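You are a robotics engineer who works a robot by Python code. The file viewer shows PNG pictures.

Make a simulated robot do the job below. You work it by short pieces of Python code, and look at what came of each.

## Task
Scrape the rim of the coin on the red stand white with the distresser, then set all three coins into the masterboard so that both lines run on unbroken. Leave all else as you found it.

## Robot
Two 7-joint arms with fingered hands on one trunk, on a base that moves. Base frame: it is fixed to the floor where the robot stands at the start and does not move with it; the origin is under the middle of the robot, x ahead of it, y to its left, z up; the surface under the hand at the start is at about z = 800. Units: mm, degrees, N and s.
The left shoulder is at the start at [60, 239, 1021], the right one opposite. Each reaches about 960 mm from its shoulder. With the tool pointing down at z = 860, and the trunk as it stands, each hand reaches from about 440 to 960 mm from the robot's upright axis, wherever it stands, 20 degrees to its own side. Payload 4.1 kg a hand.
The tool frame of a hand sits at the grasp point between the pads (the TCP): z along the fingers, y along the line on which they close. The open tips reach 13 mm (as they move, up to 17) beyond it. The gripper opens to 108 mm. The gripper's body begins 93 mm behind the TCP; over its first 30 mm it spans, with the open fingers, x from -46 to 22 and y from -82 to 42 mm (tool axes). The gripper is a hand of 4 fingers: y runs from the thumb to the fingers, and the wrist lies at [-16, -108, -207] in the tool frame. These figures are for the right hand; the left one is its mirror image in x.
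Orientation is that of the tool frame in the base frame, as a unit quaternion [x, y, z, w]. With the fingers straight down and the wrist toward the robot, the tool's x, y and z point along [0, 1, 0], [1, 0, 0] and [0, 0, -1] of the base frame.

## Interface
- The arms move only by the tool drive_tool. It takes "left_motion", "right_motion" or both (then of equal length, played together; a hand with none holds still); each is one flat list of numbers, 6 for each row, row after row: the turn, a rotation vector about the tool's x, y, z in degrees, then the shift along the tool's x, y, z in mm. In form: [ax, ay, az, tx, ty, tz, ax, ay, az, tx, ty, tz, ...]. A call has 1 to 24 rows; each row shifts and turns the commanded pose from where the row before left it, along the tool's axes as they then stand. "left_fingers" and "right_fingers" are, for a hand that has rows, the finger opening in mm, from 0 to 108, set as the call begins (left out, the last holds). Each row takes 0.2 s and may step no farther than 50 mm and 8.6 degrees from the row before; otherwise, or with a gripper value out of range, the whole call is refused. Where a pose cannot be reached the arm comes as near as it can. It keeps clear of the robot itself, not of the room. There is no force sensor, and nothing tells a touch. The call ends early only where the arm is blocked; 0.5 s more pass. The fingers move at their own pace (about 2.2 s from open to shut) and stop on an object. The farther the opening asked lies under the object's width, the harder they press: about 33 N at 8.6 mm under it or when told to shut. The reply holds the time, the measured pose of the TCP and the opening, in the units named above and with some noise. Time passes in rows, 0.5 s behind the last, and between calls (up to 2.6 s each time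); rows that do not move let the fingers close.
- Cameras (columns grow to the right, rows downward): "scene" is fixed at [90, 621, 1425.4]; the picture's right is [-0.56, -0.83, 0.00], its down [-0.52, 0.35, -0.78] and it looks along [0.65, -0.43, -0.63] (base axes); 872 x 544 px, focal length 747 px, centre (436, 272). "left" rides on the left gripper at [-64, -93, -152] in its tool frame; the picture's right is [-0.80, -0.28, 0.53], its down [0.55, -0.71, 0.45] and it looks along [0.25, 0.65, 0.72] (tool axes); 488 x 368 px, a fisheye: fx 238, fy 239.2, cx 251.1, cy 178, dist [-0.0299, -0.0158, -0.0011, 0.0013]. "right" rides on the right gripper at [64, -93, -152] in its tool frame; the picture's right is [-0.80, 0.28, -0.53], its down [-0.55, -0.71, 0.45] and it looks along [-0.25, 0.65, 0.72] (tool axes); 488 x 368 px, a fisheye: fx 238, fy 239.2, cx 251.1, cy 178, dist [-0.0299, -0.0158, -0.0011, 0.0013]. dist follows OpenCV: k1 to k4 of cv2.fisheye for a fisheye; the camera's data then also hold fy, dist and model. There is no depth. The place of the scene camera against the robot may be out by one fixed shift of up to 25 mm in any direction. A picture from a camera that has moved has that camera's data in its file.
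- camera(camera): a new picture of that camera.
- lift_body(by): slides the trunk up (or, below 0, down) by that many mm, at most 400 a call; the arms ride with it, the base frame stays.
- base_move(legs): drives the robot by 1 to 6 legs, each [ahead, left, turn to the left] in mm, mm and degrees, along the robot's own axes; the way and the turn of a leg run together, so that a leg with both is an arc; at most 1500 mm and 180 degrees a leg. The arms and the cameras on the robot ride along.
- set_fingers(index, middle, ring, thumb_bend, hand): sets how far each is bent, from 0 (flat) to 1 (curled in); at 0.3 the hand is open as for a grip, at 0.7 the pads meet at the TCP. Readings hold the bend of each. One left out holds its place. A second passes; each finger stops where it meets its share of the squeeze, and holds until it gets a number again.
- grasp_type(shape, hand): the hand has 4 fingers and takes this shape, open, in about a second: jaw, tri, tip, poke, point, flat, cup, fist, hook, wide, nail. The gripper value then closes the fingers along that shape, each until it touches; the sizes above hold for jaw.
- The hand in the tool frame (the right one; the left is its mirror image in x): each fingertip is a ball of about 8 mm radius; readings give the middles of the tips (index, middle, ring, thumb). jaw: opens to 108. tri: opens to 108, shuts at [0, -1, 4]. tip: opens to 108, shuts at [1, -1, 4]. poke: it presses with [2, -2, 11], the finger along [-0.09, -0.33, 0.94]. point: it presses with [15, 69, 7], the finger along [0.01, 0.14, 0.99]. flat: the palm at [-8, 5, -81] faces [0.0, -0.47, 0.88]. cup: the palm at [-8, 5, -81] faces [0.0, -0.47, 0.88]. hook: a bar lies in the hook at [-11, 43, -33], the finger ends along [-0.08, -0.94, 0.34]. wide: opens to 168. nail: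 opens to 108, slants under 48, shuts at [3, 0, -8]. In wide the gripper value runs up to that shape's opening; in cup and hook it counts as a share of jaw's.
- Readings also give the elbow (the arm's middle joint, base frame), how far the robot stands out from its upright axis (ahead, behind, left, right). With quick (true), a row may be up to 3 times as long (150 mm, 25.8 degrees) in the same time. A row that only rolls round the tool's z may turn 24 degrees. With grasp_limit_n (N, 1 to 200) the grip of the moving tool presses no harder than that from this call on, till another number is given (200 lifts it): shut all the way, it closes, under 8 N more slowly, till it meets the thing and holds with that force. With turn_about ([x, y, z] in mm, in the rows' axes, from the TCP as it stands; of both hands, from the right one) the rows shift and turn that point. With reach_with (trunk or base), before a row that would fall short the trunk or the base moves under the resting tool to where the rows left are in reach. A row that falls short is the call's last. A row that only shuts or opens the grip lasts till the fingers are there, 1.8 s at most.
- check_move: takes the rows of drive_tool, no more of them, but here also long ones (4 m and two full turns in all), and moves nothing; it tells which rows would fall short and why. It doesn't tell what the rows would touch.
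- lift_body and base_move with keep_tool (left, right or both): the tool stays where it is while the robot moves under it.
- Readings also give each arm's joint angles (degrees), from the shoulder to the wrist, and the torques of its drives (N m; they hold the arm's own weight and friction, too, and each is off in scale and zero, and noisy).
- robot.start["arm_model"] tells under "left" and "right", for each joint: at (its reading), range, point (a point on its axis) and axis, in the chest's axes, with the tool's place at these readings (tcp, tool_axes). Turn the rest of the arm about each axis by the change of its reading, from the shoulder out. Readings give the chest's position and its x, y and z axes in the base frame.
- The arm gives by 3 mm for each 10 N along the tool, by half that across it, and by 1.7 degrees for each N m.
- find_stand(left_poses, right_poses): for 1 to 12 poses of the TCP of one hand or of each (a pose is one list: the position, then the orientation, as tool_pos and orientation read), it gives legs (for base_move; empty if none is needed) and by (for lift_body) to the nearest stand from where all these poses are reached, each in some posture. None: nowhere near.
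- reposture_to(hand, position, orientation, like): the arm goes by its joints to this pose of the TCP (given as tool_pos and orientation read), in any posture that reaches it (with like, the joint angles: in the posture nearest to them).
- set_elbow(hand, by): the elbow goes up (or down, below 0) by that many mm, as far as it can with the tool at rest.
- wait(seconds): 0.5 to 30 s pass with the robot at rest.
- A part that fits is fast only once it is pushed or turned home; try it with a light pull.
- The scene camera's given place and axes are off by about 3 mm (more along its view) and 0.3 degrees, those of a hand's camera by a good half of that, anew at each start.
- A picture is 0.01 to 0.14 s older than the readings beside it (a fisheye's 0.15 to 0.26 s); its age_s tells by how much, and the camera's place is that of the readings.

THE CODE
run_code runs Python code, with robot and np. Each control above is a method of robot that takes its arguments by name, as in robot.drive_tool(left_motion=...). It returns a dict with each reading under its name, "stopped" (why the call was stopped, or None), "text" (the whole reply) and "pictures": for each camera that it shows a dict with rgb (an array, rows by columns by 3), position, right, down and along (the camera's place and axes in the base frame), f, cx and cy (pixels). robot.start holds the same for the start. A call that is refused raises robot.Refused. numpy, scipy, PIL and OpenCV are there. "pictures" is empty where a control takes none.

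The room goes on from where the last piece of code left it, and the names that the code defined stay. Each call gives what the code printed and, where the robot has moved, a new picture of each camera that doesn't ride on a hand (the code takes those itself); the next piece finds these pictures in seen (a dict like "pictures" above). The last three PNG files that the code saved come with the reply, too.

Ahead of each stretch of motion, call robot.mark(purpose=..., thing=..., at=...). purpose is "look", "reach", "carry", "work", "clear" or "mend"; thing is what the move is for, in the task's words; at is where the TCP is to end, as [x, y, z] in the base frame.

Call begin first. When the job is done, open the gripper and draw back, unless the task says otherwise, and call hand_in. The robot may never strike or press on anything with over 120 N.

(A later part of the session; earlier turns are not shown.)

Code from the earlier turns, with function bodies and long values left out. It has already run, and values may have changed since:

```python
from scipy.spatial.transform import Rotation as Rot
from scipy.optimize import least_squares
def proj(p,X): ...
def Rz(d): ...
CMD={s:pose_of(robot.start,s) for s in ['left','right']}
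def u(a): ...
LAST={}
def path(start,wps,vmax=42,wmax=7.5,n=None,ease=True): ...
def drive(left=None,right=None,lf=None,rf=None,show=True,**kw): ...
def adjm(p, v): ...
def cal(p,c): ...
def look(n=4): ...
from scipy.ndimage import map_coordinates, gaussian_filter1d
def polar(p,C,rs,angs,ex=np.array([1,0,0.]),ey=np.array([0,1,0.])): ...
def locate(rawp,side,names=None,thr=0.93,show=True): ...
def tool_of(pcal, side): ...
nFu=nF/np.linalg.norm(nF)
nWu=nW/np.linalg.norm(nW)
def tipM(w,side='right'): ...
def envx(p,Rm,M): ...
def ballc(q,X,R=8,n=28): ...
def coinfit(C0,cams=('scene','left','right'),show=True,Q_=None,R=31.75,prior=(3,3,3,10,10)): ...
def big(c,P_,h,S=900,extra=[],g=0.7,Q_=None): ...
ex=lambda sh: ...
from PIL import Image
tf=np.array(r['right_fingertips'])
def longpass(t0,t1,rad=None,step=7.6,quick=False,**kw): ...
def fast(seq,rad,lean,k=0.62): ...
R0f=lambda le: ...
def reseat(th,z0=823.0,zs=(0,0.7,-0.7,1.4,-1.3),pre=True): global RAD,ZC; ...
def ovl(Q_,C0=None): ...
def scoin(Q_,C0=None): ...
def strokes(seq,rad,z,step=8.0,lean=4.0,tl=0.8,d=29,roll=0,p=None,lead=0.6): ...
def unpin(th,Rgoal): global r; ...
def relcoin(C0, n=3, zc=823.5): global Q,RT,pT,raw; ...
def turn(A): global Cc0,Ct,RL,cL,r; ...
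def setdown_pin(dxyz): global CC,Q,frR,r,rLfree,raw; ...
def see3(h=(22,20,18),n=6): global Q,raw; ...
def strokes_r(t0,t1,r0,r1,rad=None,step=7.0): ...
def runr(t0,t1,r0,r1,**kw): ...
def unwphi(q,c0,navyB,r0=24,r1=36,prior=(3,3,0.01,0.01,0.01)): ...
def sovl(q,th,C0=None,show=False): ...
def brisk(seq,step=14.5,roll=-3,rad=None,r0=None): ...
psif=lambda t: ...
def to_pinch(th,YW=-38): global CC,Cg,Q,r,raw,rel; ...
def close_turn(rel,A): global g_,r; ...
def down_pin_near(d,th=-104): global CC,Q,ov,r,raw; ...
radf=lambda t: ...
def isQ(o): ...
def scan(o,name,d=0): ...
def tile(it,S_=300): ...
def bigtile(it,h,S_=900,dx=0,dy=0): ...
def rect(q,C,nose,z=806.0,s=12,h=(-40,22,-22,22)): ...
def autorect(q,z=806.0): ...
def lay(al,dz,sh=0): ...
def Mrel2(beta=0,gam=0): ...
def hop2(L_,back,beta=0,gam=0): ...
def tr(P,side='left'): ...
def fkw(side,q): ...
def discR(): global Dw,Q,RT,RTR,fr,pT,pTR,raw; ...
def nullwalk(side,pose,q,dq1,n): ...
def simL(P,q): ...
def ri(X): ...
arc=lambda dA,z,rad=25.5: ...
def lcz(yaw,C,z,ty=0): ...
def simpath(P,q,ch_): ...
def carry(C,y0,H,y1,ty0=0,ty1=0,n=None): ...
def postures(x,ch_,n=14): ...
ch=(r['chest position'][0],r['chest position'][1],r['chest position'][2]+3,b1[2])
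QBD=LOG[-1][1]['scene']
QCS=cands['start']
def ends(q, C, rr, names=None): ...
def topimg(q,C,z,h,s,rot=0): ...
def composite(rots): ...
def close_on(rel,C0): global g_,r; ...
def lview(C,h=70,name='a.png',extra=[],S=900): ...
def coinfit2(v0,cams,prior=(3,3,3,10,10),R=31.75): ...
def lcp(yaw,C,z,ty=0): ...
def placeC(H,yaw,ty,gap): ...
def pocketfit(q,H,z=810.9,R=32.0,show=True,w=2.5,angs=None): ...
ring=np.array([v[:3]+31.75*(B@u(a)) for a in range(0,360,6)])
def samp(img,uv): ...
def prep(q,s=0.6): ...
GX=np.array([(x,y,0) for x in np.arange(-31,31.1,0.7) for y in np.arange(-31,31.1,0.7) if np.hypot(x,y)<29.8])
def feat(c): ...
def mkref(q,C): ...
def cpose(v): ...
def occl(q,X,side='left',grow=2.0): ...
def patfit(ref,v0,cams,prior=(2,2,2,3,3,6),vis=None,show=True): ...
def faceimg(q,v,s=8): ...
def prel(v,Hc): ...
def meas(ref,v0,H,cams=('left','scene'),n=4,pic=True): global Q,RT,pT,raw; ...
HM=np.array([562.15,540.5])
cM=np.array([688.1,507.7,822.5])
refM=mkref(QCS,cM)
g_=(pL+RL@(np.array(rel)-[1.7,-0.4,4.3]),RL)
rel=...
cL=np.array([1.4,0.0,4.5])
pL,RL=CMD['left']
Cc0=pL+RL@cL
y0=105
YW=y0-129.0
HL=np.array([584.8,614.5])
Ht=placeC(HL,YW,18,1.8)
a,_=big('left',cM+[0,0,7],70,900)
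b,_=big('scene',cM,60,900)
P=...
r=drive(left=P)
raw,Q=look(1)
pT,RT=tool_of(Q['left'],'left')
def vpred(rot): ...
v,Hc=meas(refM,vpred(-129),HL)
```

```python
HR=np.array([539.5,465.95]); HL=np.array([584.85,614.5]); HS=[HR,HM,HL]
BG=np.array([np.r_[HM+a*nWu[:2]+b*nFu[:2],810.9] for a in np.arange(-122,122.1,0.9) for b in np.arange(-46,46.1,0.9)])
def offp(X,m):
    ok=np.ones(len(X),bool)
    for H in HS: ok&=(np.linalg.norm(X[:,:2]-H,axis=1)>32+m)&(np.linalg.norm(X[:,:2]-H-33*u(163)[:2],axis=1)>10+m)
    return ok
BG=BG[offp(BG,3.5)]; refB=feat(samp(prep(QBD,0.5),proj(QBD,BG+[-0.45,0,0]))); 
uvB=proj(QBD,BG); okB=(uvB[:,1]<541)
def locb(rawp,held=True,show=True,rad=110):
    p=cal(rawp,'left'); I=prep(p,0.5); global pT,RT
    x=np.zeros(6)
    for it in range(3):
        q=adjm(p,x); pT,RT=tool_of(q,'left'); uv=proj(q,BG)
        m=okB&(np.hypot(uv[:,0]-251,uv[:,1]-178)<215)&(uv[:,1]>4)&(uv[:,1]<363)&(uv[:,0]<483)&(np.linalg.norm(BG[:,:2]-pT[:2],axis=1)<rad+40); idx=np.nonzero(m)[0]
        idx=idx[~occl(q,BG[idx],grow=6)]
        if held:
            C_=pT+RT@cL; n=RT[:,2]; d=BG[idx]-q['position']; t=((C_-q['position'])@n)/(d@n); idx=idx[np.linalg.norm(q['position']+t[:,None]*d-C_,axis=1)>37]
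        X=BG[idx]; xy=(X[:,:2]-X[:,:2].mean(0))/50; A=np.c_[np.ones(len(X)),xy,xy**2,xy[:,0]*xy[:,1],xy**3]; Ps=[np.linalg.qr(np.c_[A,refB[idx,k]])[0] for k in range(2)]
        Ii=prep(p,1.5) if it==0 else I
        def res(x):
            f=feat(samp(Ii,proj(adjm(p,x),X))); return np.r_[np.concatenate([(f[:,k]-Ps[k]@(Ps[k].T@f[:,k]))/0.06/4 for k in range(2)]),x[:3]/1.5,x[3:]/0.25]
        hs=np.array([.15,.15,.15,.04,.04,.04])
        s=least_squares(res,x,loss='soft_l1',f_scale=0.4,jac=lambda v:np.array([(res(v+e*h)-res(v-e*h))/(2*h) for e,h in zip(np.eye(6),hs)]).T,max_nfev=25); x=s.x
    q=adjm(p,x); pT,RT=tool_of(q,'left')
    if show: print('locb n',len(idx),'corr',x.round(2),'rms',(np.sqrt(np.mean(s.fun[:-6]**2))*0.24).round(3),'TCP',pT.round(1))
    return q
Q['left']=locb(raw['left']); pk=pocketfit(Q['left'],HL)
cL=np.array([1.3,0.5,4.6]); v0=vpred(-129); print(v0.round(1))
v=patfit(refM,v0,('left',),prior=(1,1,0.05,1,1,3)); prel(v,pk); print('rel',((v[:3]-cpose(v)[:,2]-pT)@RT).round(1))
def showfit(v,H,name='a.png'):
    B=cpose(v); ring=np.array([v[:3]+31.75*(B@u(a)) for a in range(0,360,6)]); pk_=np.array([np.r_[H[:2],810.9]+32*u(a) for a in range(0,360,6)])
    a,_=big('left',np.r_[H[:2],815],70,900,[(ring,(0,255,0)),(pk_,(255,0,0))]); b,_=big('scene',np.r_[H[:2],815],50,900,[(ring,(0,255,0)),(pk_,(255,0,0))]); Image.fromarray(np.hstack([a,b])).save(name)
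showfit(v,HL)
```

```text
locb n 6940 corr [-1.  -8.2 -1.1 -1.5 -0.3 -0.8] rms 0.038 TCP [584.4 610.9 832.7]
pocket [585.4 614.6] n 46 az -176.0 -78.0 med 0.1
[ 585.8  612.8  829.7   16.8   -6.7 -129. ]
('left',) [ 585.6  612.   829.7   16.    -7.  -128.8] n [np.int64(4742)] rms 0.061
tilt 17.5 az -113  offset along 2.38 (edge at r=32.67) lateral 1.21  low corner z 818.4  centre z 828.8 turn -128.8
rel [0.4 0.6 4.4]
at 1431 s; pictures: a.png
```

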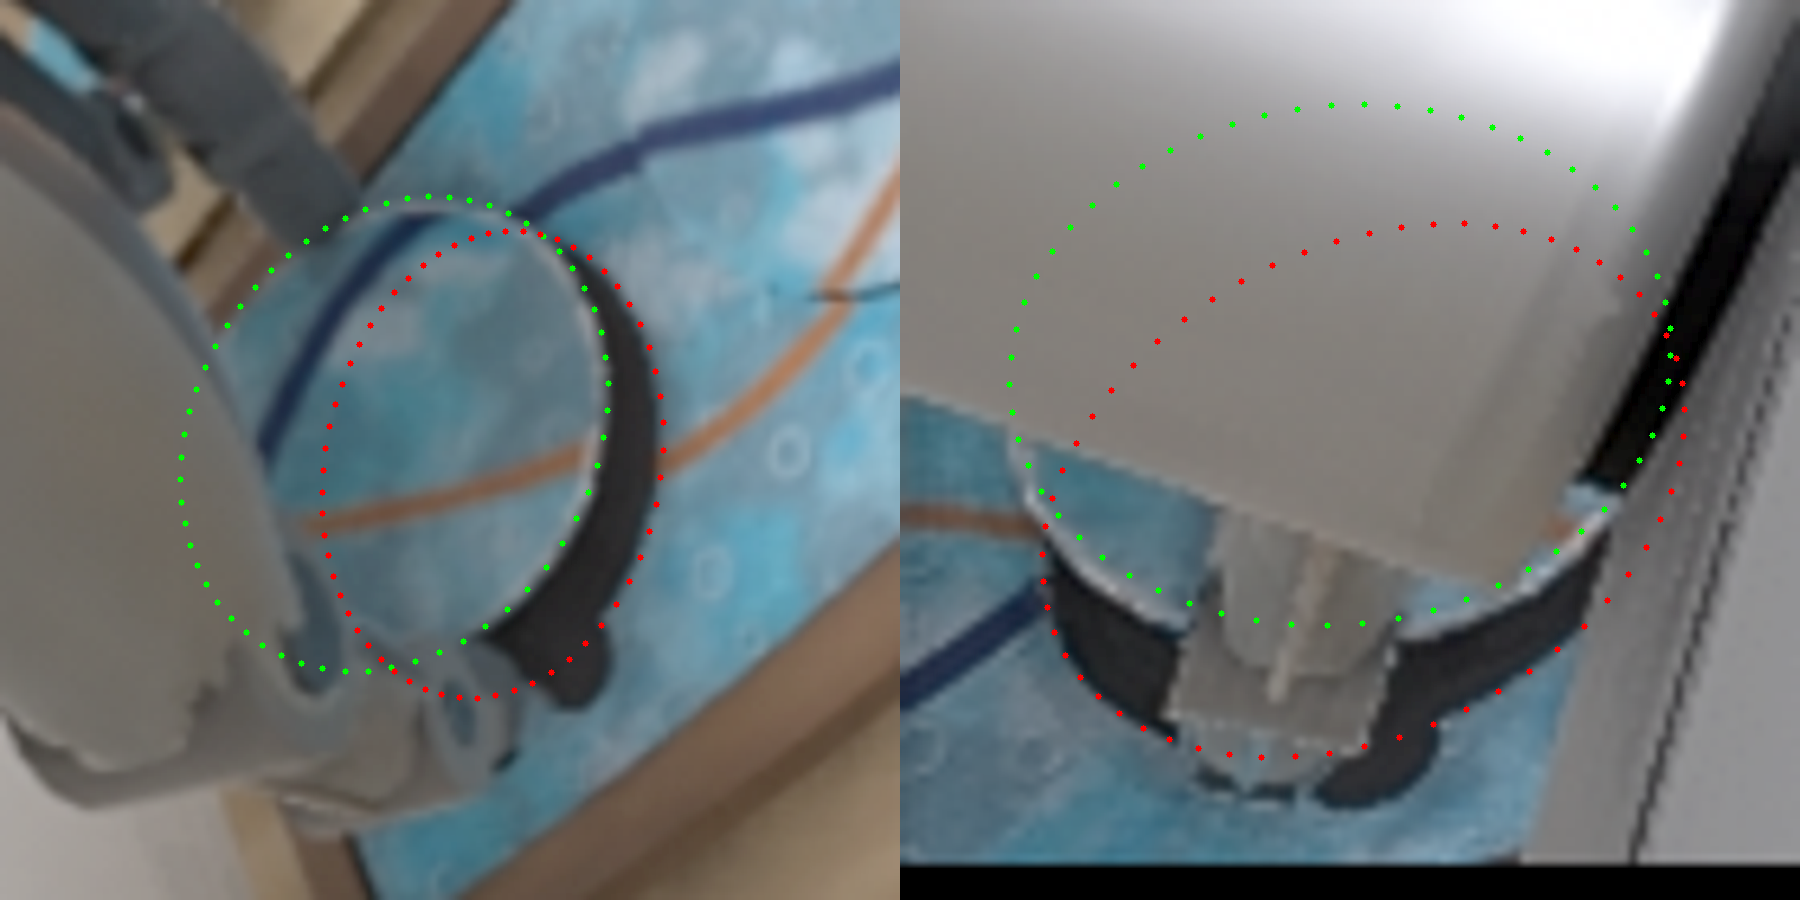

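```python
def rimpts(q,v,azs,dz=-1.6,R=31.9,w=3.0):
    # outer edge of the white rim against the dark pocket -> rays
    B=cpose(np.r_[v[:5],0]); C_=v[:3]+dz*B[:,2]; rs=np.arange(R-w,R+w,0.05); im=polar(q,C_,rs,azs,B[:,0],B[:,1]); g=-gaussian_filter1d(im[...,1],5,axis=1,order=1,mode='nearest'); k=g.argmax(1)
    ok=(k>3)&(k<len(rs)-4)&(g.max(1)>0.8)&(im[:,-1,1]<75)
    X=C_+rs[k][:,None]*(np.cos(np.radians(azs))[:,None]*B[:,0]+np.sin(np.radians(azs))[:,None]*B[:,1]); return q['position'],(X-q['position'])[ok]
def slide(v,q,t): d=v[:3]-q['position']; d=d/abs(d[2]); return np.r_[v[:3]+t*d,v[3:]]
def triang(v,azs,dz=-1.6):
    t=0
    for it in range(3):
        P_,d=rimpts(Q['scene'],slide(v,Q['left'],t),azs,dz)
        def res(x):
            w=slide(v,Q['left'],x[0]); n=cpose(w)[:,2]; C_=w[:3]+dz*n; tt=((C_-P_)@n)/(d@n); return np.linalg.norm(P_+tt[:,None]*d-C_,axis=1)-31.9
        s=least_squares(res,[t],loss='cauchy',f_scale=0.3); t=s.x[0]
    print('slide',round(t,2),'n',len(d),'res',s.fun[::4].round(1)); return slide(v,Q['left'],t)
AZ=np.r_[np.arange(112,146,2.),np.arange(184,216,2.)]
w=triang(v,AZ); prel(w,pk); prel(w,HL); print(w.round(1)); showfit(w,HL)
```

```text
slide -1.18 n 30 res [ 2.   2.1  2.4 -0.9  1.1  0.8  0.6 -0.3]
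tilt 17.5 az -113  offset along 3.41 (edge at r=33.70) lateral 0.32  low corner z 819.6  centre z 830.0 turn -128.8
tilt 17.5 az -113  offset along 3.07 (edge at r=33.36) lateral 0.77  low corner z 819.6  centre z 830.0 turn -128.8
[ 584.3  611.4  830.9   16.    -7.  -128.8]
at 1431 s; pictures: a.png
```

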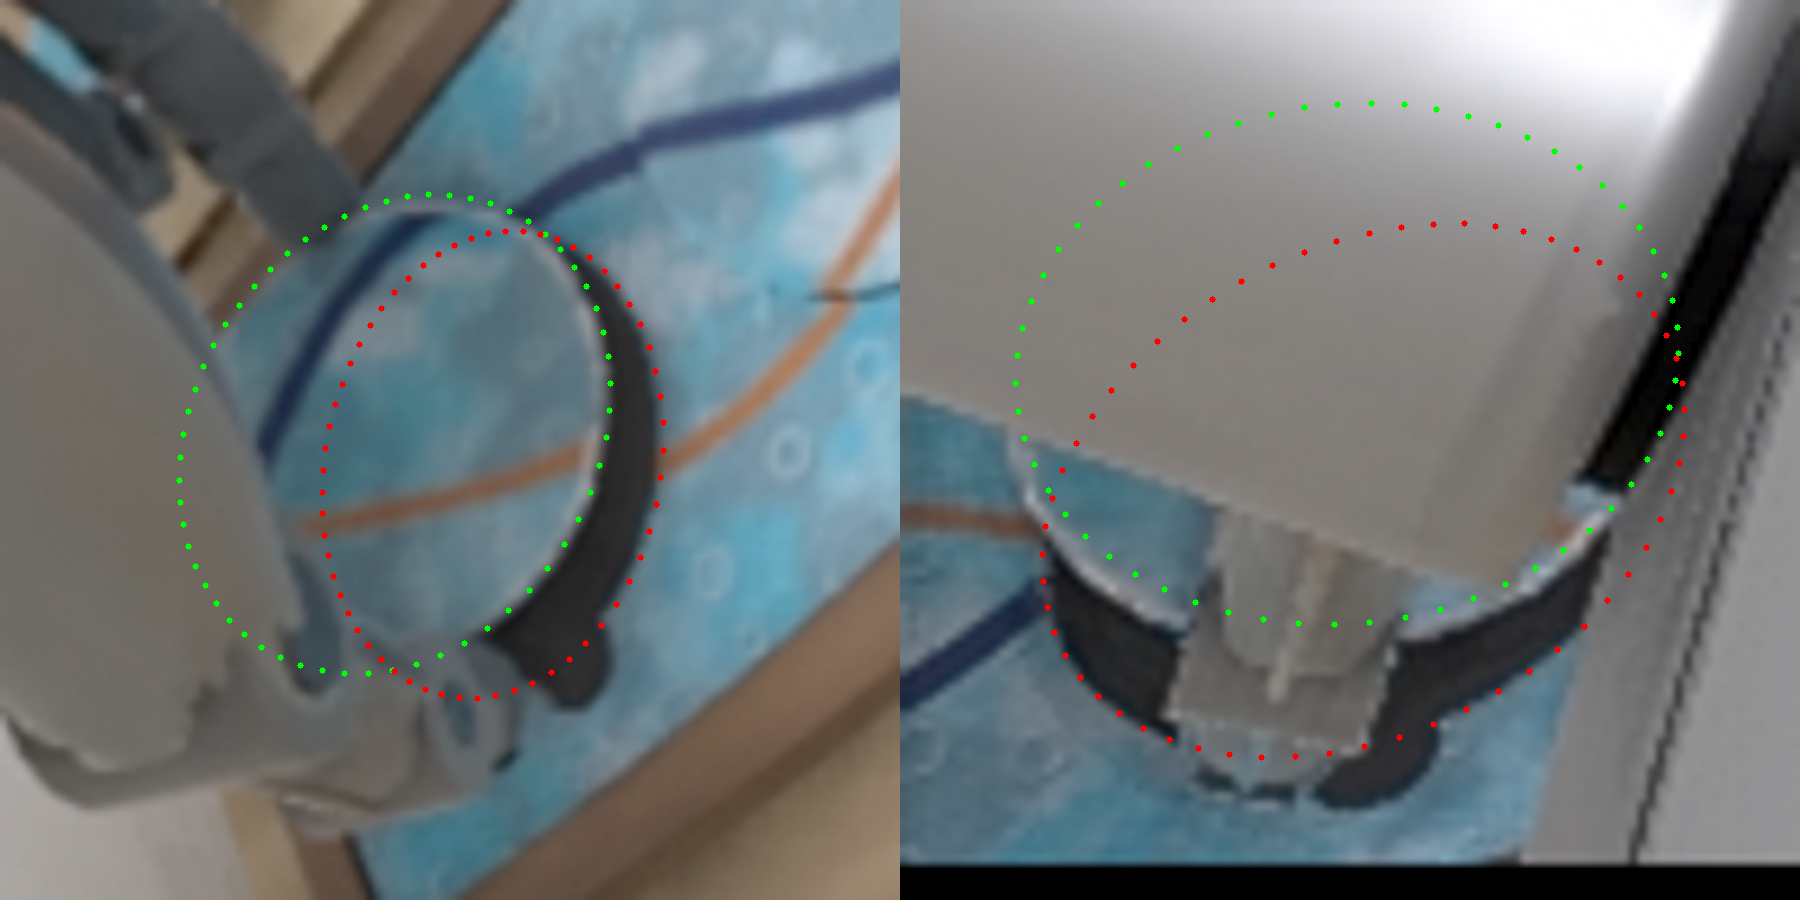

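```python
def meas2(ref,rot,H,pic=True,n=4):
    global raw,Q,pT,RT
    raw,Q=look(n); Q['left']=locb(raw['left']); pk=np.r_[H,810.9]
    v=patfit(ref,vpred(rot),('left',),prior=(1,1,0.05,1,1,3)); print('read',LAST['r']['left_tool_pos'],'cmd',CMD['left'][0].round(1),'w',LAST['r']['left_gripper_width'])
    for t in (0,1,2): prel(slide(v,Q['left'],t),H)
    if pic:
        a,_=big('left',np.r_[H[:2],813],70,900); b,_=big('scene',np.r_[H[:2],813],50,900); Image.fromarray(np.hstack([a,b])).save('a.png')
    return v
pL,RL=CMD['left']; d=-2.6*u(-23)-0.3*u(-113)
P=[(pL+d*f+[0,0,-z],RL) for f,z in ((0.6,1.8),(1,3.8),(1,5.2),(1,5.8))]
r=drive(left=P,show=False)
v=meas2(refM,-129,HL)
```

```text
locb n 6926 corr [-0.1 -0.9 -2.  -0.1  0.  -0.1] rms 0.039 TCP [580.5 613.2 824.9]
('left',) [ 581.7  614.3  821.8   15.7   -7.5 -130.3] n [np.int64(4742)] rms 0.063
read [582.0, 613.8, 822.8] cmd [581.3 613.3 824. ] w 63.7
tilt 17.4 az -116  offset along 1.58 (edge at r=31.87) lateral -2.73  low corner z 810.6  centre z 820.9 turn -130.3
tilt 17.4 az -116  offset along 0.70 (edge at r=30.99) lateral -1.99  low corner z 809.6  centre z 819.9 turn -130.3
tilt 17.4 az -116  offset along -0.18 (edge at r=30.11) lateral -1.25  low corner z 808.6  centre z 818.9 turn -130.3
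at 1432 s; pictures: scene, a.png
```

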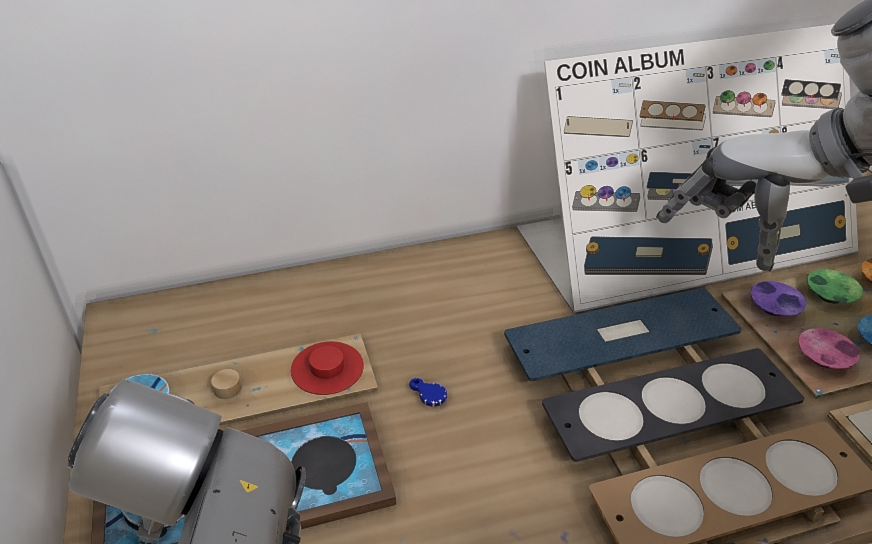

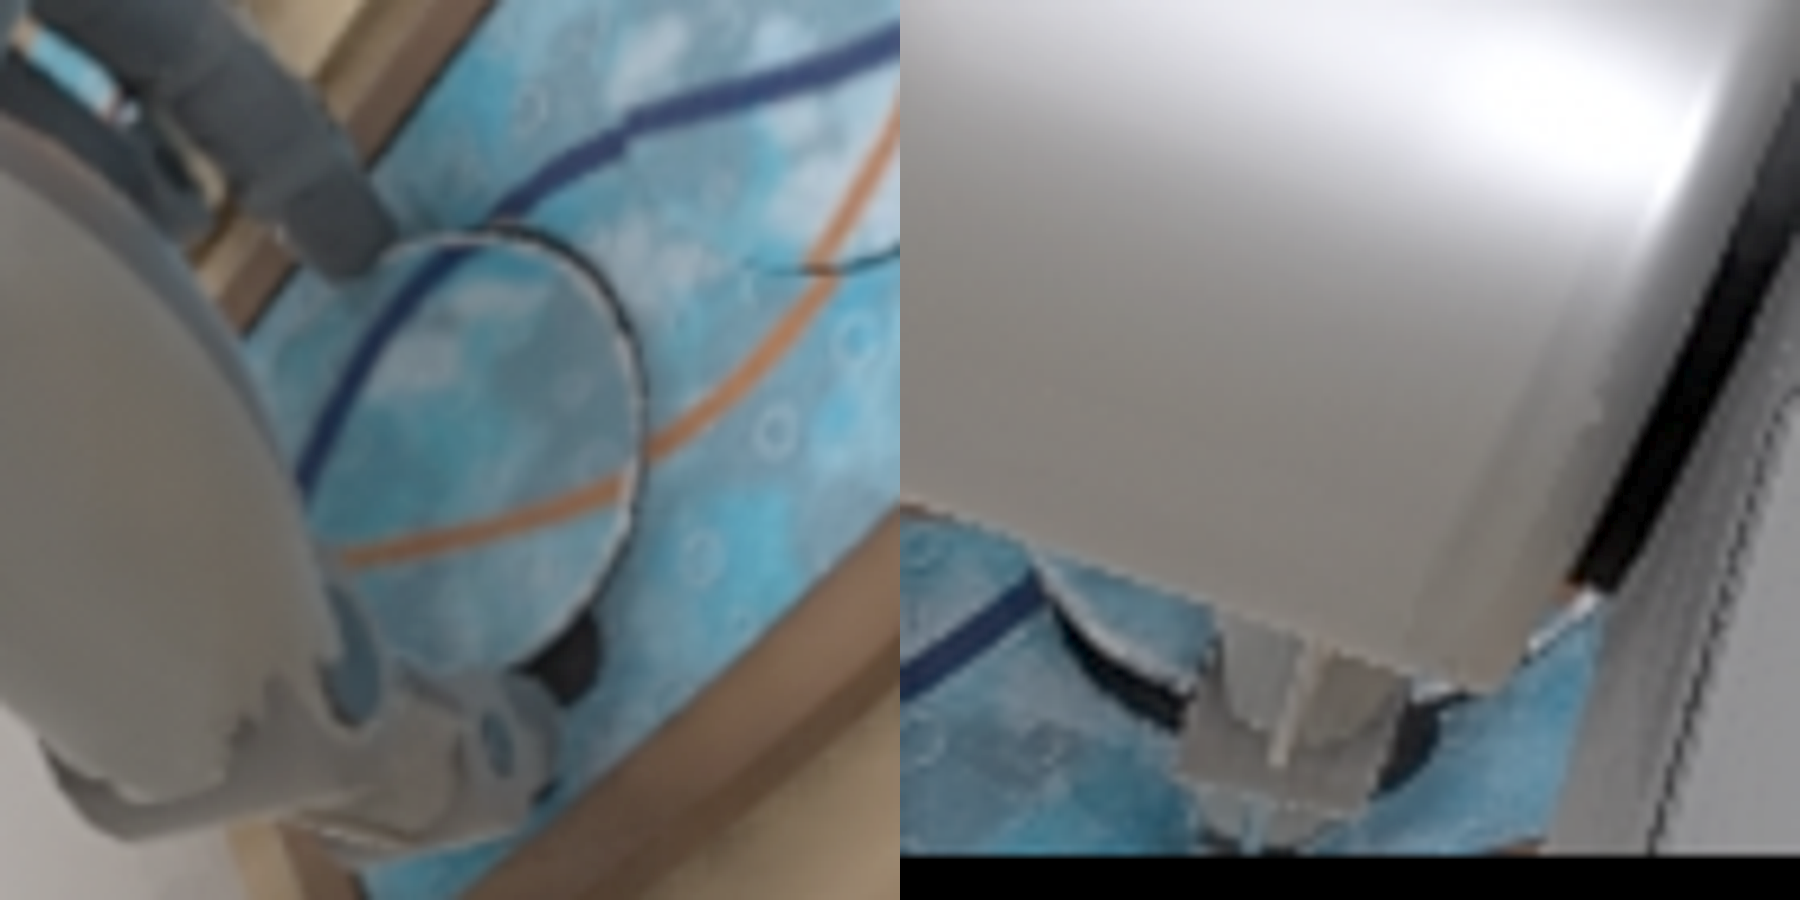

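```python
def adjust(d,dz,drot,rows=((0.7,0),(1,0.6),(1,1),(1,1))):
    global r
    pL,RL=CMD['left']; C_=pL+RL@cL; P=[]
    for f,g in rows:
        Rm=Rz(drot*f)@RL; P.append((C_+d*f+[0,0,dz*g]-Rm@cL,Rm))
    r=drive(left=P,show=False)
adjust(2.2*u(-26)+0.0*u(-116),-0.7,1.3)
v=meas2(refM,-129,HL)
```

```text
locb n 6916 corr [-0.1 -1.5 -1.4 -0.1 -0.1  0. ] rms 0.038 TCP [583.  612.2 823.9]
('left',) [ 584.   613.3  820.8   15.7   -7.2 -129.3] n [np.int64(4744)] rms 0.061
read [583.7, 614.0, 824.1] cmd [583.3 612.3 823.3] w 64.1
tilt 17.3 az -115  offset along 1.43 (edge at r=31.74) lateral -0.33  low corner z 809.7  centre z 819.9 turn -129.3
tilt 17.3 az -115  offset along 0.55 (edge at r=30.86) lateral 0.41  low corner z 808.7  centre z 818.9 turn -129.3
tilt 17.3 az -115  offset along -0.32 (edge at r=29.99) lateral 1.14  low corner z 807.7  centre z 817.9 turn -129.3
at 1433 s; pictures: scene, a.png
```

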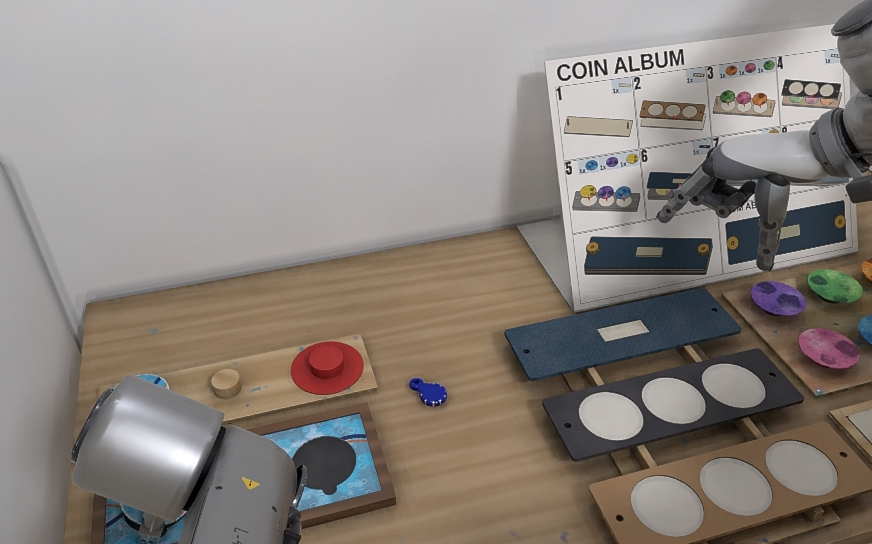

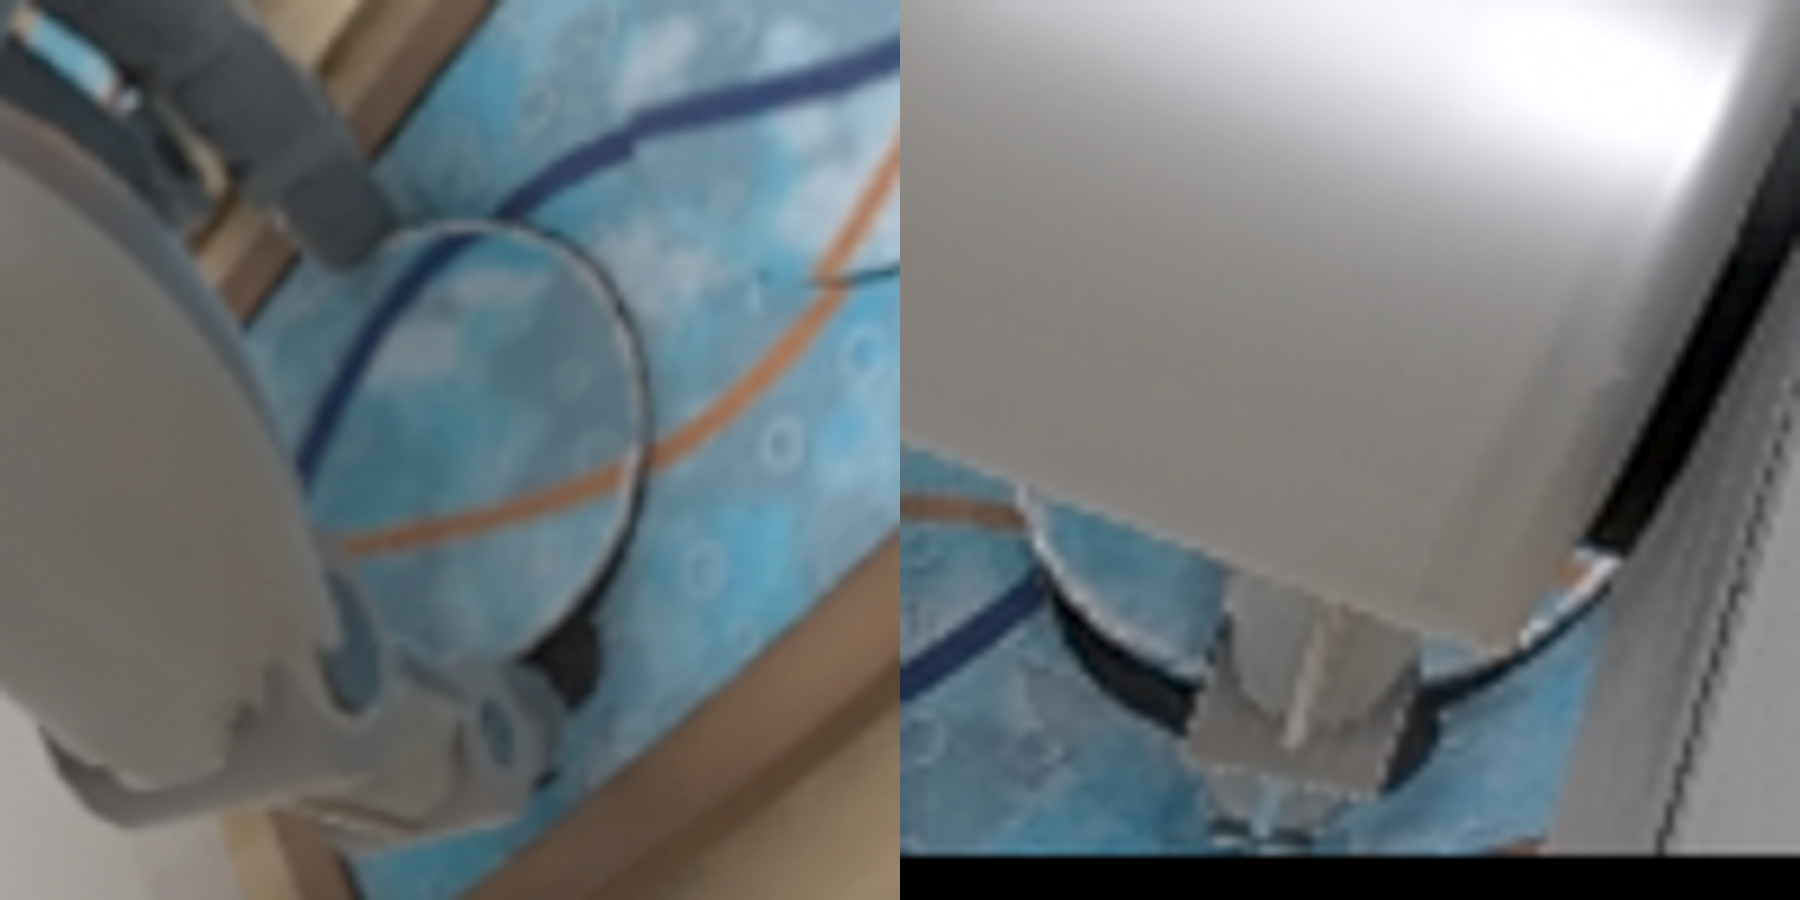

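```python
adjust(0.9*u(-115),-0.3,0.3,rows=((1,1),(1,1)))
v=meas2(refM,-129,HL,pic=False,n=2); a0,_=big('left',np.r_[HL,813],70,900)
pL,RL=CMD['left']
robot.mark(purpose='clear',thing='coin from the middle stand, in the left pocket',at=(pL+[0,0,22]).round(1).tolist())
r=drive(left=[(pL+[0,0,z],RL) for z in (0,0,0.5,2,6,14,22)],lf=73,show=False); print(r['left_gripper_width'])
raw,Q=look(4); Q['left']=locb(raw['left'],held=False)
v=patfit(refM,np.r_[HL,811.2,0,0,-129],('left',),prior=(3,3,0.4,1.5,1.5,4)); print('offset',(v[:2]-HL).round(1))
a,_=big('left',np.r_[HL,811],70,900); Image.fromarray(np.hstack([a0,a])).save('a.png')
```

```text
locb n 6885 corr [ 0.5  1.2 -0.8  0.1 -0.   0.4] rms 0.039 TCP [582.7 611.8 824.1]
('left',) [ 583.7  612.9  821.    15.8   -7.1 -129.3] n [np.int64(4743)] rms 0.062
read [582.8, 613.6, 824.2] cmd [583.  611.5 823. ] w 64.1
tilt 17.4 az -114  offset along 1.91 (edge at r=32.21) lateral -0.40  low corner z 809.8  centre z 820.1 turn -129.3
tilt 17.4 az -114  offset along 1.03 (edge at r=31.34) lateral 0.34  low corner z 808.8  centre z 819.1 turn -129.3
tilt 17.4 az -114  offset along 0.16 (edge at r=30.46) lateral 1.08  low corner z 807.8  centre z 818.1 turn -129.3
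74.8
locb n 8413 corr [ 1.  -0.3  1.  -0.1  0.1 -0.1] rms 0.034 TCP [582.2 612.  843.7]
('left',) [ 584.9  614.   811.1   -0.1    0.  -129.5] n [np.int64(5694)] rms 0.027
offset [ 0.1 -0.5]
at 1436 s; pictures: scene, a.png
```

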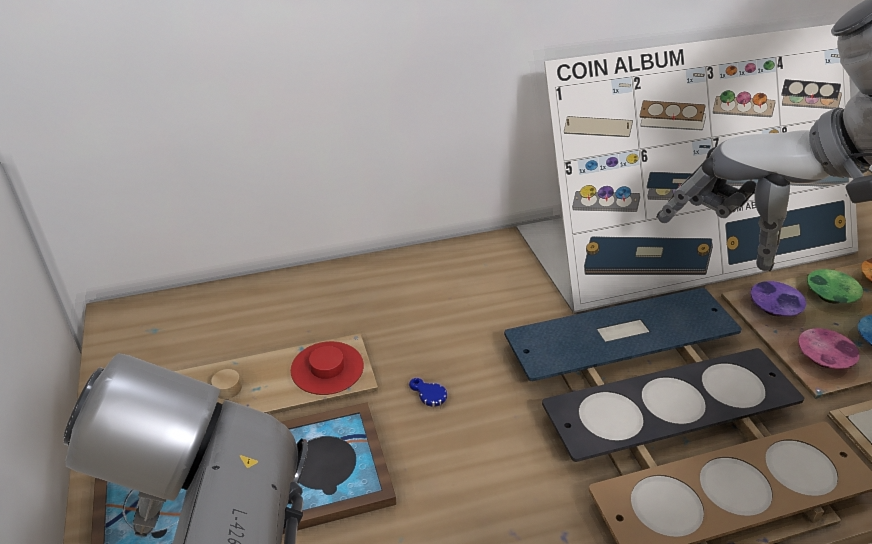

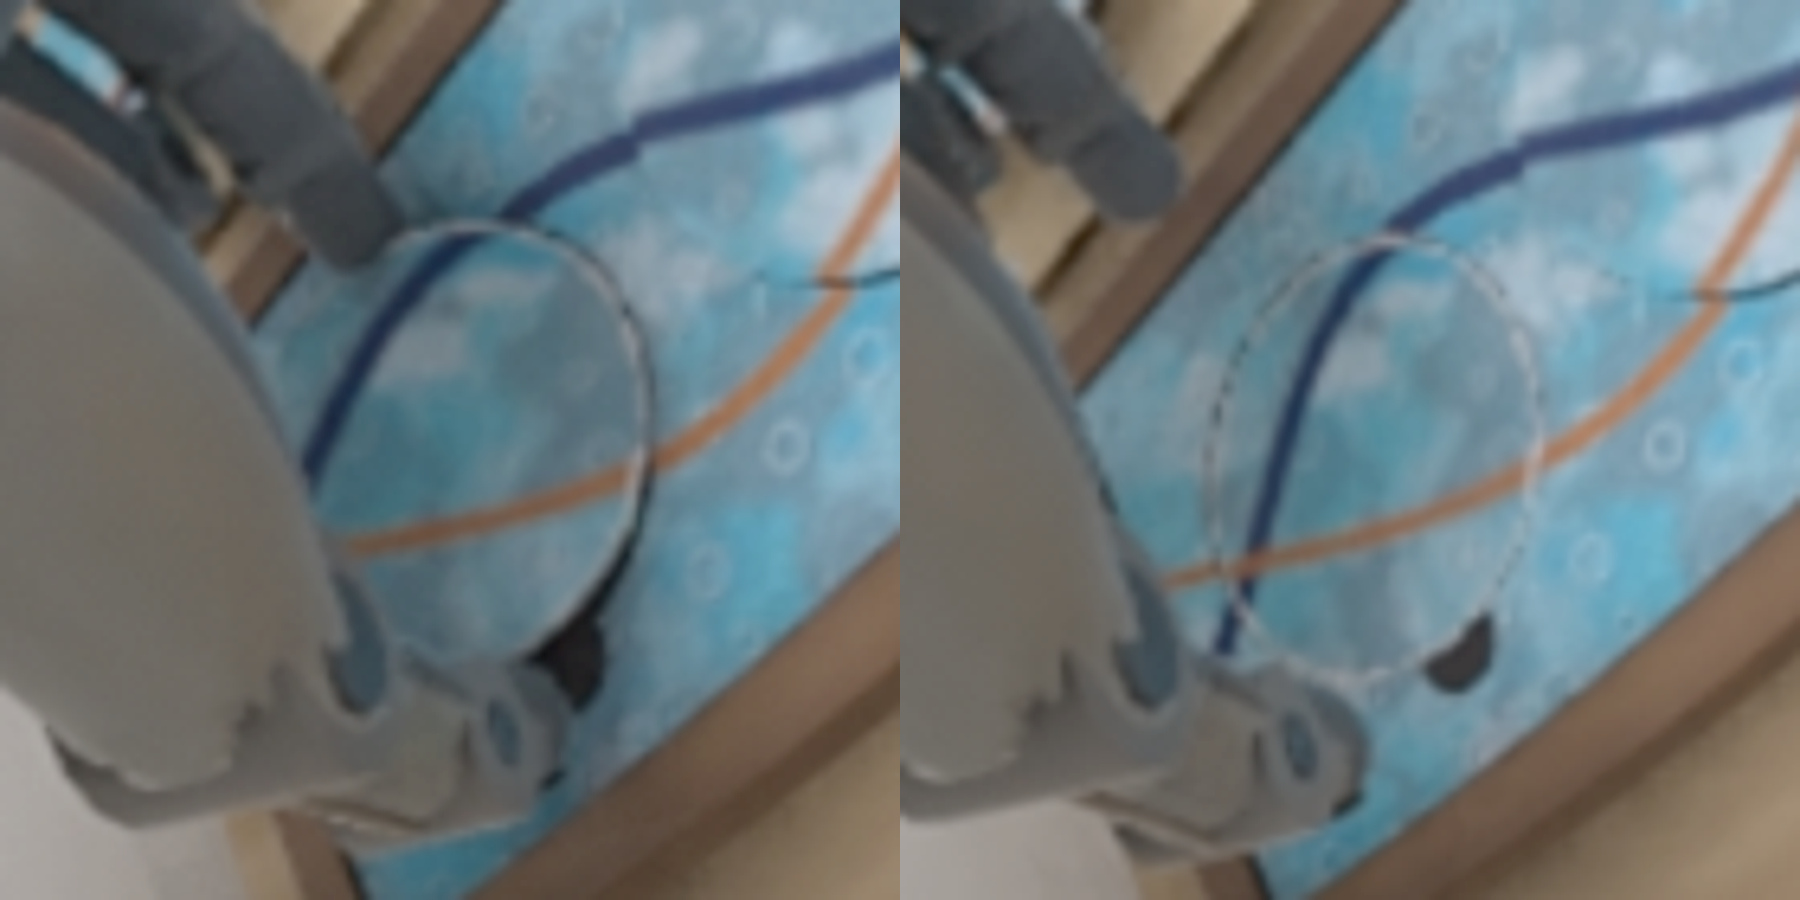

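```python
q0=np.array(LAST['r']['left_joint angles'],float); print(q0,CMD['left'][0]); cL=np.array([1.6,-0.3,4.4]); cLL=np.array([714.2,593.2,822.5])
print(robot.start['arm_model']['left'].keys() if hasattr(robot.start['arm_model']['left'],'keys') else '')
for y0 in (70,80,90,100,110):
    P=path(CMD['left'],[lcp(-5,[610,608],848,14),lcp(y0-15,[706,594],850,2),lcp(y0,cLL,842),lcp(y0,cLL,834)],vmax=30,wmax=7.8)
    s=simpath(P+[lcp(y0,cLL,822.5)],q0,ch); print(y0,len(P),tr(P+[lcp(y0,cLL,822.5)]),s)
    for nm,fn in (('lin',lambda s_:s_),('early',lambda s_:min(1,s_*2.2))):
        P2=[lcp(y0+(-206.5)*s_,cLL[:2]+(HR-cLL[:2])*fn(s_),838,18*s_) for s_ in np.linspace(0,1,30)]+[lcp(y0-206.5,HR,820,18)]
        print('   ',nm,simpath(P2,s[-1],ch))
```

```text
[  93.8   95.3 -109.1  113.9   69.2  -29.8   16.3] [583.  611.5 845. ]
dict_keys(['at', 'range', 'point', 'axis', 'slides', 'tcp', 'tool_axes'])
70 15 OK (np.float64(0.1), 151, 31, 9, array([  90.2,   61. , -102.5,   82.3,   67.2,  -76.1,  108.5]))
    lin (np.float64(0.3), 125, 22, 14, array([  78.7,   74.9,  -77.5,   88.2,  140.7,  -88.4, -124.4]))
    early (np.float64(0.3), 140, 14, 17, array([  84.7,   74.8,  -86.6,   87.6,  144.1,  -86.1, -127.6]))
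80 16 OK (np.float64(0.1), 151, 31, 10, array([  90.2,   57.7, -101.9,   77.8,   70.3,  -82.1,  114.5]))
    lin (np.float64(0.3), 134, 21, 15, array([  79.7,   78.1,  -79.9,   91.8,  142.3,  -80.3, -117.9]))
    early (np.float64(0.2), 140, 12, 17, array([  85.3,   78. ,  -88.1,   91.2,  145.4,  -78.5, -120.7]))
90 17 OK (np.float64(0.1), 151, 26, 10, array([  90.1,   54.2, -101.2,   72.2,   73.8,  -87.6,  119.7]))
    lin (np.float64(0.3), 142, 20, 15, array([  81. ,   81.3,  -82.7,   95.9,  143.1,  -71.8, -111. ]))
    early (np.float64(0.3), 143, 11, 18, array([  86.1,   81.1,  -89.9,   95.4,  145.8,  -70.3, -113.5]))
100 19 OK (np.float64(0.1), 151, 21, 10, array([  89.8,   50.3, -100.5,   65.1,   77.3,  -92.7,  124.3]))
    lin (np.float64(0.2), 151, 21, 15, array([  82.9,   84.4,  -86. ,  100.6,  142.7,  -62.9, -103.4]))
    early (np.float64(0.2), 151, 10, 18, array([  87.4,   84.1,  -91.9,  100.1,  145.1,  -61.7, -105.5]))
110 20 OK (np.float64(0.1), 151, 17, 10, array([ 89.2,  45.9, -99.8,  56.2,  80.7, -97.4, 128. ]))
    lin (np.float64(0.2), 162, 17, 16, array([ 85.4,  87.1, -89.8, 105.6, 140.8, -53.8, -94.6]))
    early (np.float64(0.3), 162, 9, 18, array([ 89. ,  86.8, -94.5, 105.2, 142.7, -52.9, -96.2]))
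at 1436 s; pictures: scene
```

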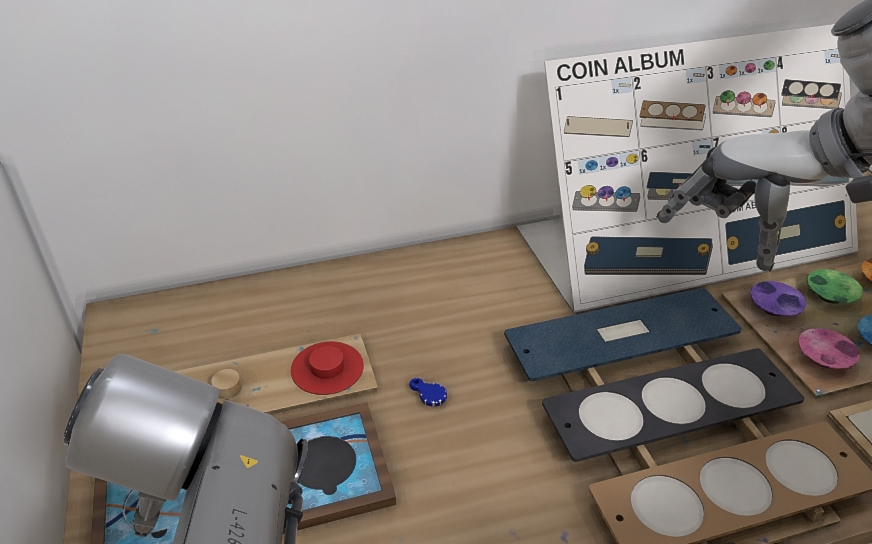

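```python
y0=95
P=path(CMD['left'],[lcp(-5,[610,606],848,14),lcp(y0-15,[706,593],850,2),lcp(y0,cLL,841),lcp(y0,cLL,833)],vmax=30,wmax=7.8); P+=[P[-1]]
print([envx(*x,tipM(75,'left')) for x in P[::3]+[lcp(y0,cLL,822.5)]])
robot.mark(purpose='reach',thing='coin on the left stand',at=lcp(y0,cLL,822.5)[0].round(1).tolist())
assert tr(P)=='OK'
r=drive(left=P)
rel=relcoin(cLL); _=locate(raw['left'],'left')
refL=mkref(QCS,cLL); v=patfit(refL,np.r_[cLL[:2],823.5,0,0,0],('left',),prior=(3,3,0.01,0.01,0.01,3))
a,_=big('left',cLL,90,900); b,_=big('scene',cLL,90,900); Image.fromarray(np.hstack([a,b])).save('a.png')
```

```text
[(np.float64(22.0), 'frame', 'thumb'), (np.float64(26.2), 'coinL', 'index'), (np.float64(20.8), 'coinL', 'index'), (np.float64(21.7), 'coinL', 'index'), (np.float64(22.5), 'coinL', 'index'), (np.float64(18.8), 'coinL', 'thumb'), (np.float64(7.6), 'coinL', 'thumb'), (np.float64(4.1), 'coinL', 'thumb')]
t 1440.3 stopped None chest [19.1, 50.0, 1017.0]
left [715.4 594.3 836.8] err [-0.4  0.8 -0.6] rot [-0.3 -0.1  0. ] w 74.8 tips [[0.0, 43.2, 5.0], [10.4, -3.9, -50.9], [26.9, -8.2, -59.9], [5.6, -43.1, 2.5]] bend [0.43, 0.93, 0.95, 0.42] 
   q [92.2, 53.7, -101.4, 71.1, 76.6, -91.2, 122.7] tau [25.98, 7.23, 9.22, -3.38, -1.48, -0.57, 0.13]
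coin [714.4 595.1 823.5] in left [ 0.8  0.2 15.5] free z [ 0.4 -1.4 12.8] TCP cam [715.2 594.7 838. ] read [715.4 594.3 836.8] tips [0.0, 43.2, 5.0] [5.6, -43.1, 2.5] w 74.8
few features ['b2', 'b6']
('left',) [714.8 595.5 823.5  -0.   -0.   -0.1] n [np.int64(5313)] rms 0.064
at 1440 s; pictures: scene, a.png
```

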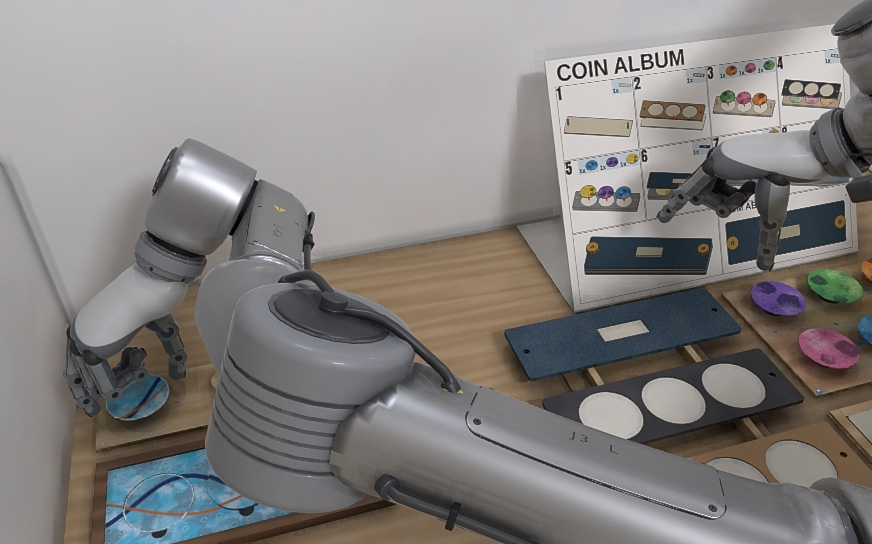

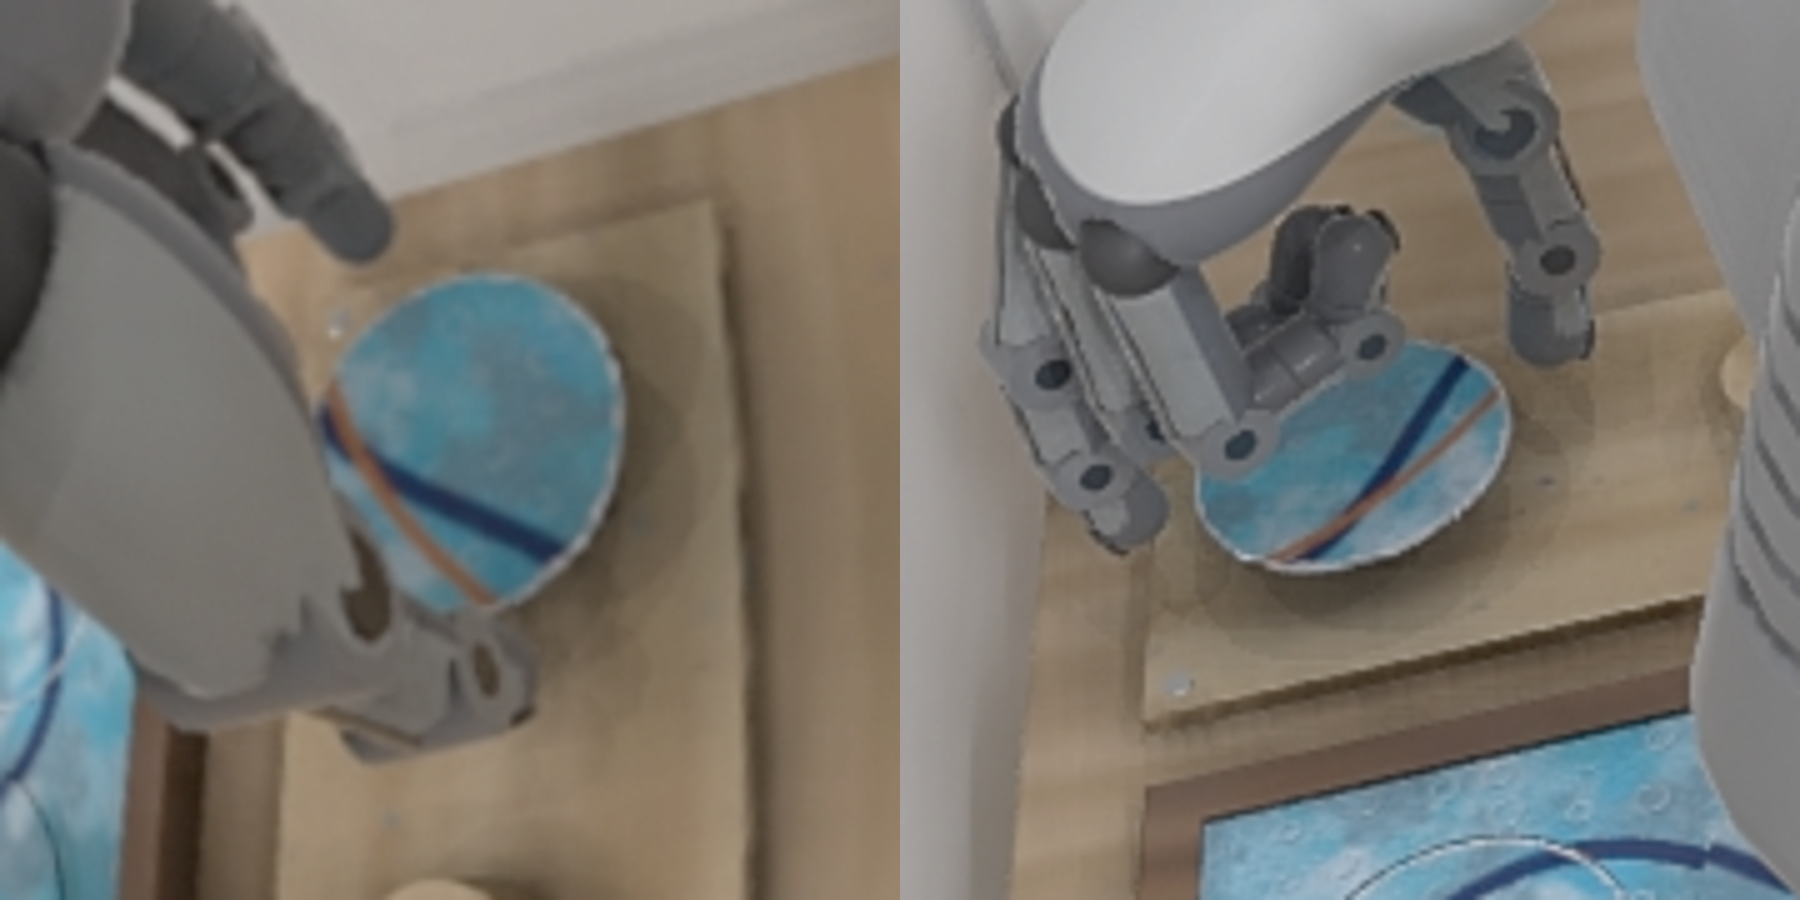

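```python
def seg_occl(q,X,C,z,R):
    d=X-q['position']; t=(z-q['position'][2])/d[:,2]; return np.linalg.norm((q['position']+t[:,None]*d)[:,:2]-np.array(C[:2]),axis=1)<R
F0=cLL@nFu; T0=cLL@nWu; print(F0,T0)
PG=np.array([(T0+a)*nWu+(F0+b)*nFu+[0,0,806] for a in np.arange(-75,40,0.9) for b in np.arange(-36,36.1,0.9)])
for C_ in (cLL,cM):
    for z in (823,815,807): PG=PG[~seg_occl(QCS,PG,C_,z,35 if z>820 else 14)]
refP=feat(samp(prep(QCS,0.5),proj(QCS,PG)))
def locg(rawp,show=True):
    p=cal(rawp,'left'); I=prep(p,0.5); global pT,RT
    x=np.zeros(6); CG=np.r_[cLL[:2],823.5]+GX
    for it in range(3):
        q=adjm(p,x); pT,RT=tool_of(q,'left'); G=[]
        for nm,X,ref,ok in (('b',BG,refB,okB),('p',PG,refP,None),('c',CG,refL,None)):
            uv=proj(q,X); m=(np.hypot(uv[:,0]-251,uv[:,1]-178)<215)&(uv[:,1]>4)&(uv[:,1]<363)&(uv[:,0]<483)
            if ok is not None: m&=ok
            if nm=='p': m&=~seg_occl(q,X,cLL,823,35)&~seg_occl(q,X,cM,821,14)&~seg_occl(q,X,cM,812,14)
            idx=np.nonzero(m)[0]; idx=idx[~occl(q,X[idx],grow=5)]
            if len(idx)<100: continue
            xy=(X[idx,:2]-X[idx,:2].mean(0))/50; A=np.c_[np.ones(len(idx)),xy,xy**2,xy[:,0]*xy[:,1],xy**3]; G.append((X[idx],[np.linalg.qr(np.c_[A,ref[idx,k]])[0] for k in range(2)]))
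        Ii=prep(p,1.3) if it==0 else I
        def res(x):
            q_=adjm(p,x); o=[]
            for X,Ps in G:
                f=feat(samp(Ii,proj(q_,X))); o+=[(f[:,k]-Ps[k]@(Ps[k].T@f[:,k]))/0.06/4 for k in range(2)]
            return np.r_[np.concatenate(o),x[:3]/1.5,x[3:]/0.25]
        hs=np.array([.15,.15,.15,.04,.04,.04])
        s=least_squares(res,x,loss='soft_l1',f_scale=0.4,jac=lambda v:np.array([(res(v+e*h)-res(v-e*h))/(2*h) for e,h in zip(np.eye(6),hs)]).T,max_nfev=25); x=s.x
    q=adjm(p,x); pT,RT=tool_of(q,'left')
    if show: print('locg n',[len(g[0]) for g in G],'corr',x.round(2),'TCP',pT.round(1),'coin in left',((cLL-pT)@RT).round(1))
    return q
print(coinfit(np.r_[cLL[:2],823.5],('scene',),prior=(3,3,0.01,0.01,0.01),Q_=QCS),coinfit(np.r_[cM[:2],823.5],('scene',),prior=(3,3,0.01,0.01,0.01),Q_=QCS))
Q['left']=locg(raw['left'])
tf=np.array(LAST['r']['left_fingertips']); ex=[(ballc(Q['scene'],pT+RT@tf[i],rad),(255,255,0)) for i,rad in ((0,6.8),(3,8))]
ring=np.array([np.r_[cLL[:2],823.5]+31.75*u(a) for a in range(0,360,6)])
a,_=big('left',cLL,70,900,[(ring,(0,255,0))]); b,_=big('scene',cLL,70,900,ex+[(ring,(0,255,0))]); Image.fromarray(np.hstack([a,b])).save('a.png')
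```

```text
505.82142235527414 778.5323170469468
Traceback (most recent call last):
  File "code773", line 31, in <module>
    print(coinfit(np.r_[cLL[:2],823.5],('scene',),prior=(3,3,0.01,0.01,0.01),Q_=QCS),coinfit(np.r_[cM[:2],823.5],('scene',),prior=(3,3,0.01,0.01,0.01),Q_=QCS))
          ~~~~~~~^^^^^^^^^^^^^^^^^^^^^^^^^^^^^^^^^^^^^^^^^^^^^^^^^^^^^^^^^^^^^^^^^^^
  File "code211", line 17, in coinfit
    angs=np.arange(0,360,3.); rs=np.arange(R-w,R+w,0.1); im=polar(Q_[c],v[:3],rs,angs,B[:,0],B[:,1])
                                                                  ~~^^^
KeyError: 'scene'
at 1440 s; pictures: none, as the robot has not moved
```

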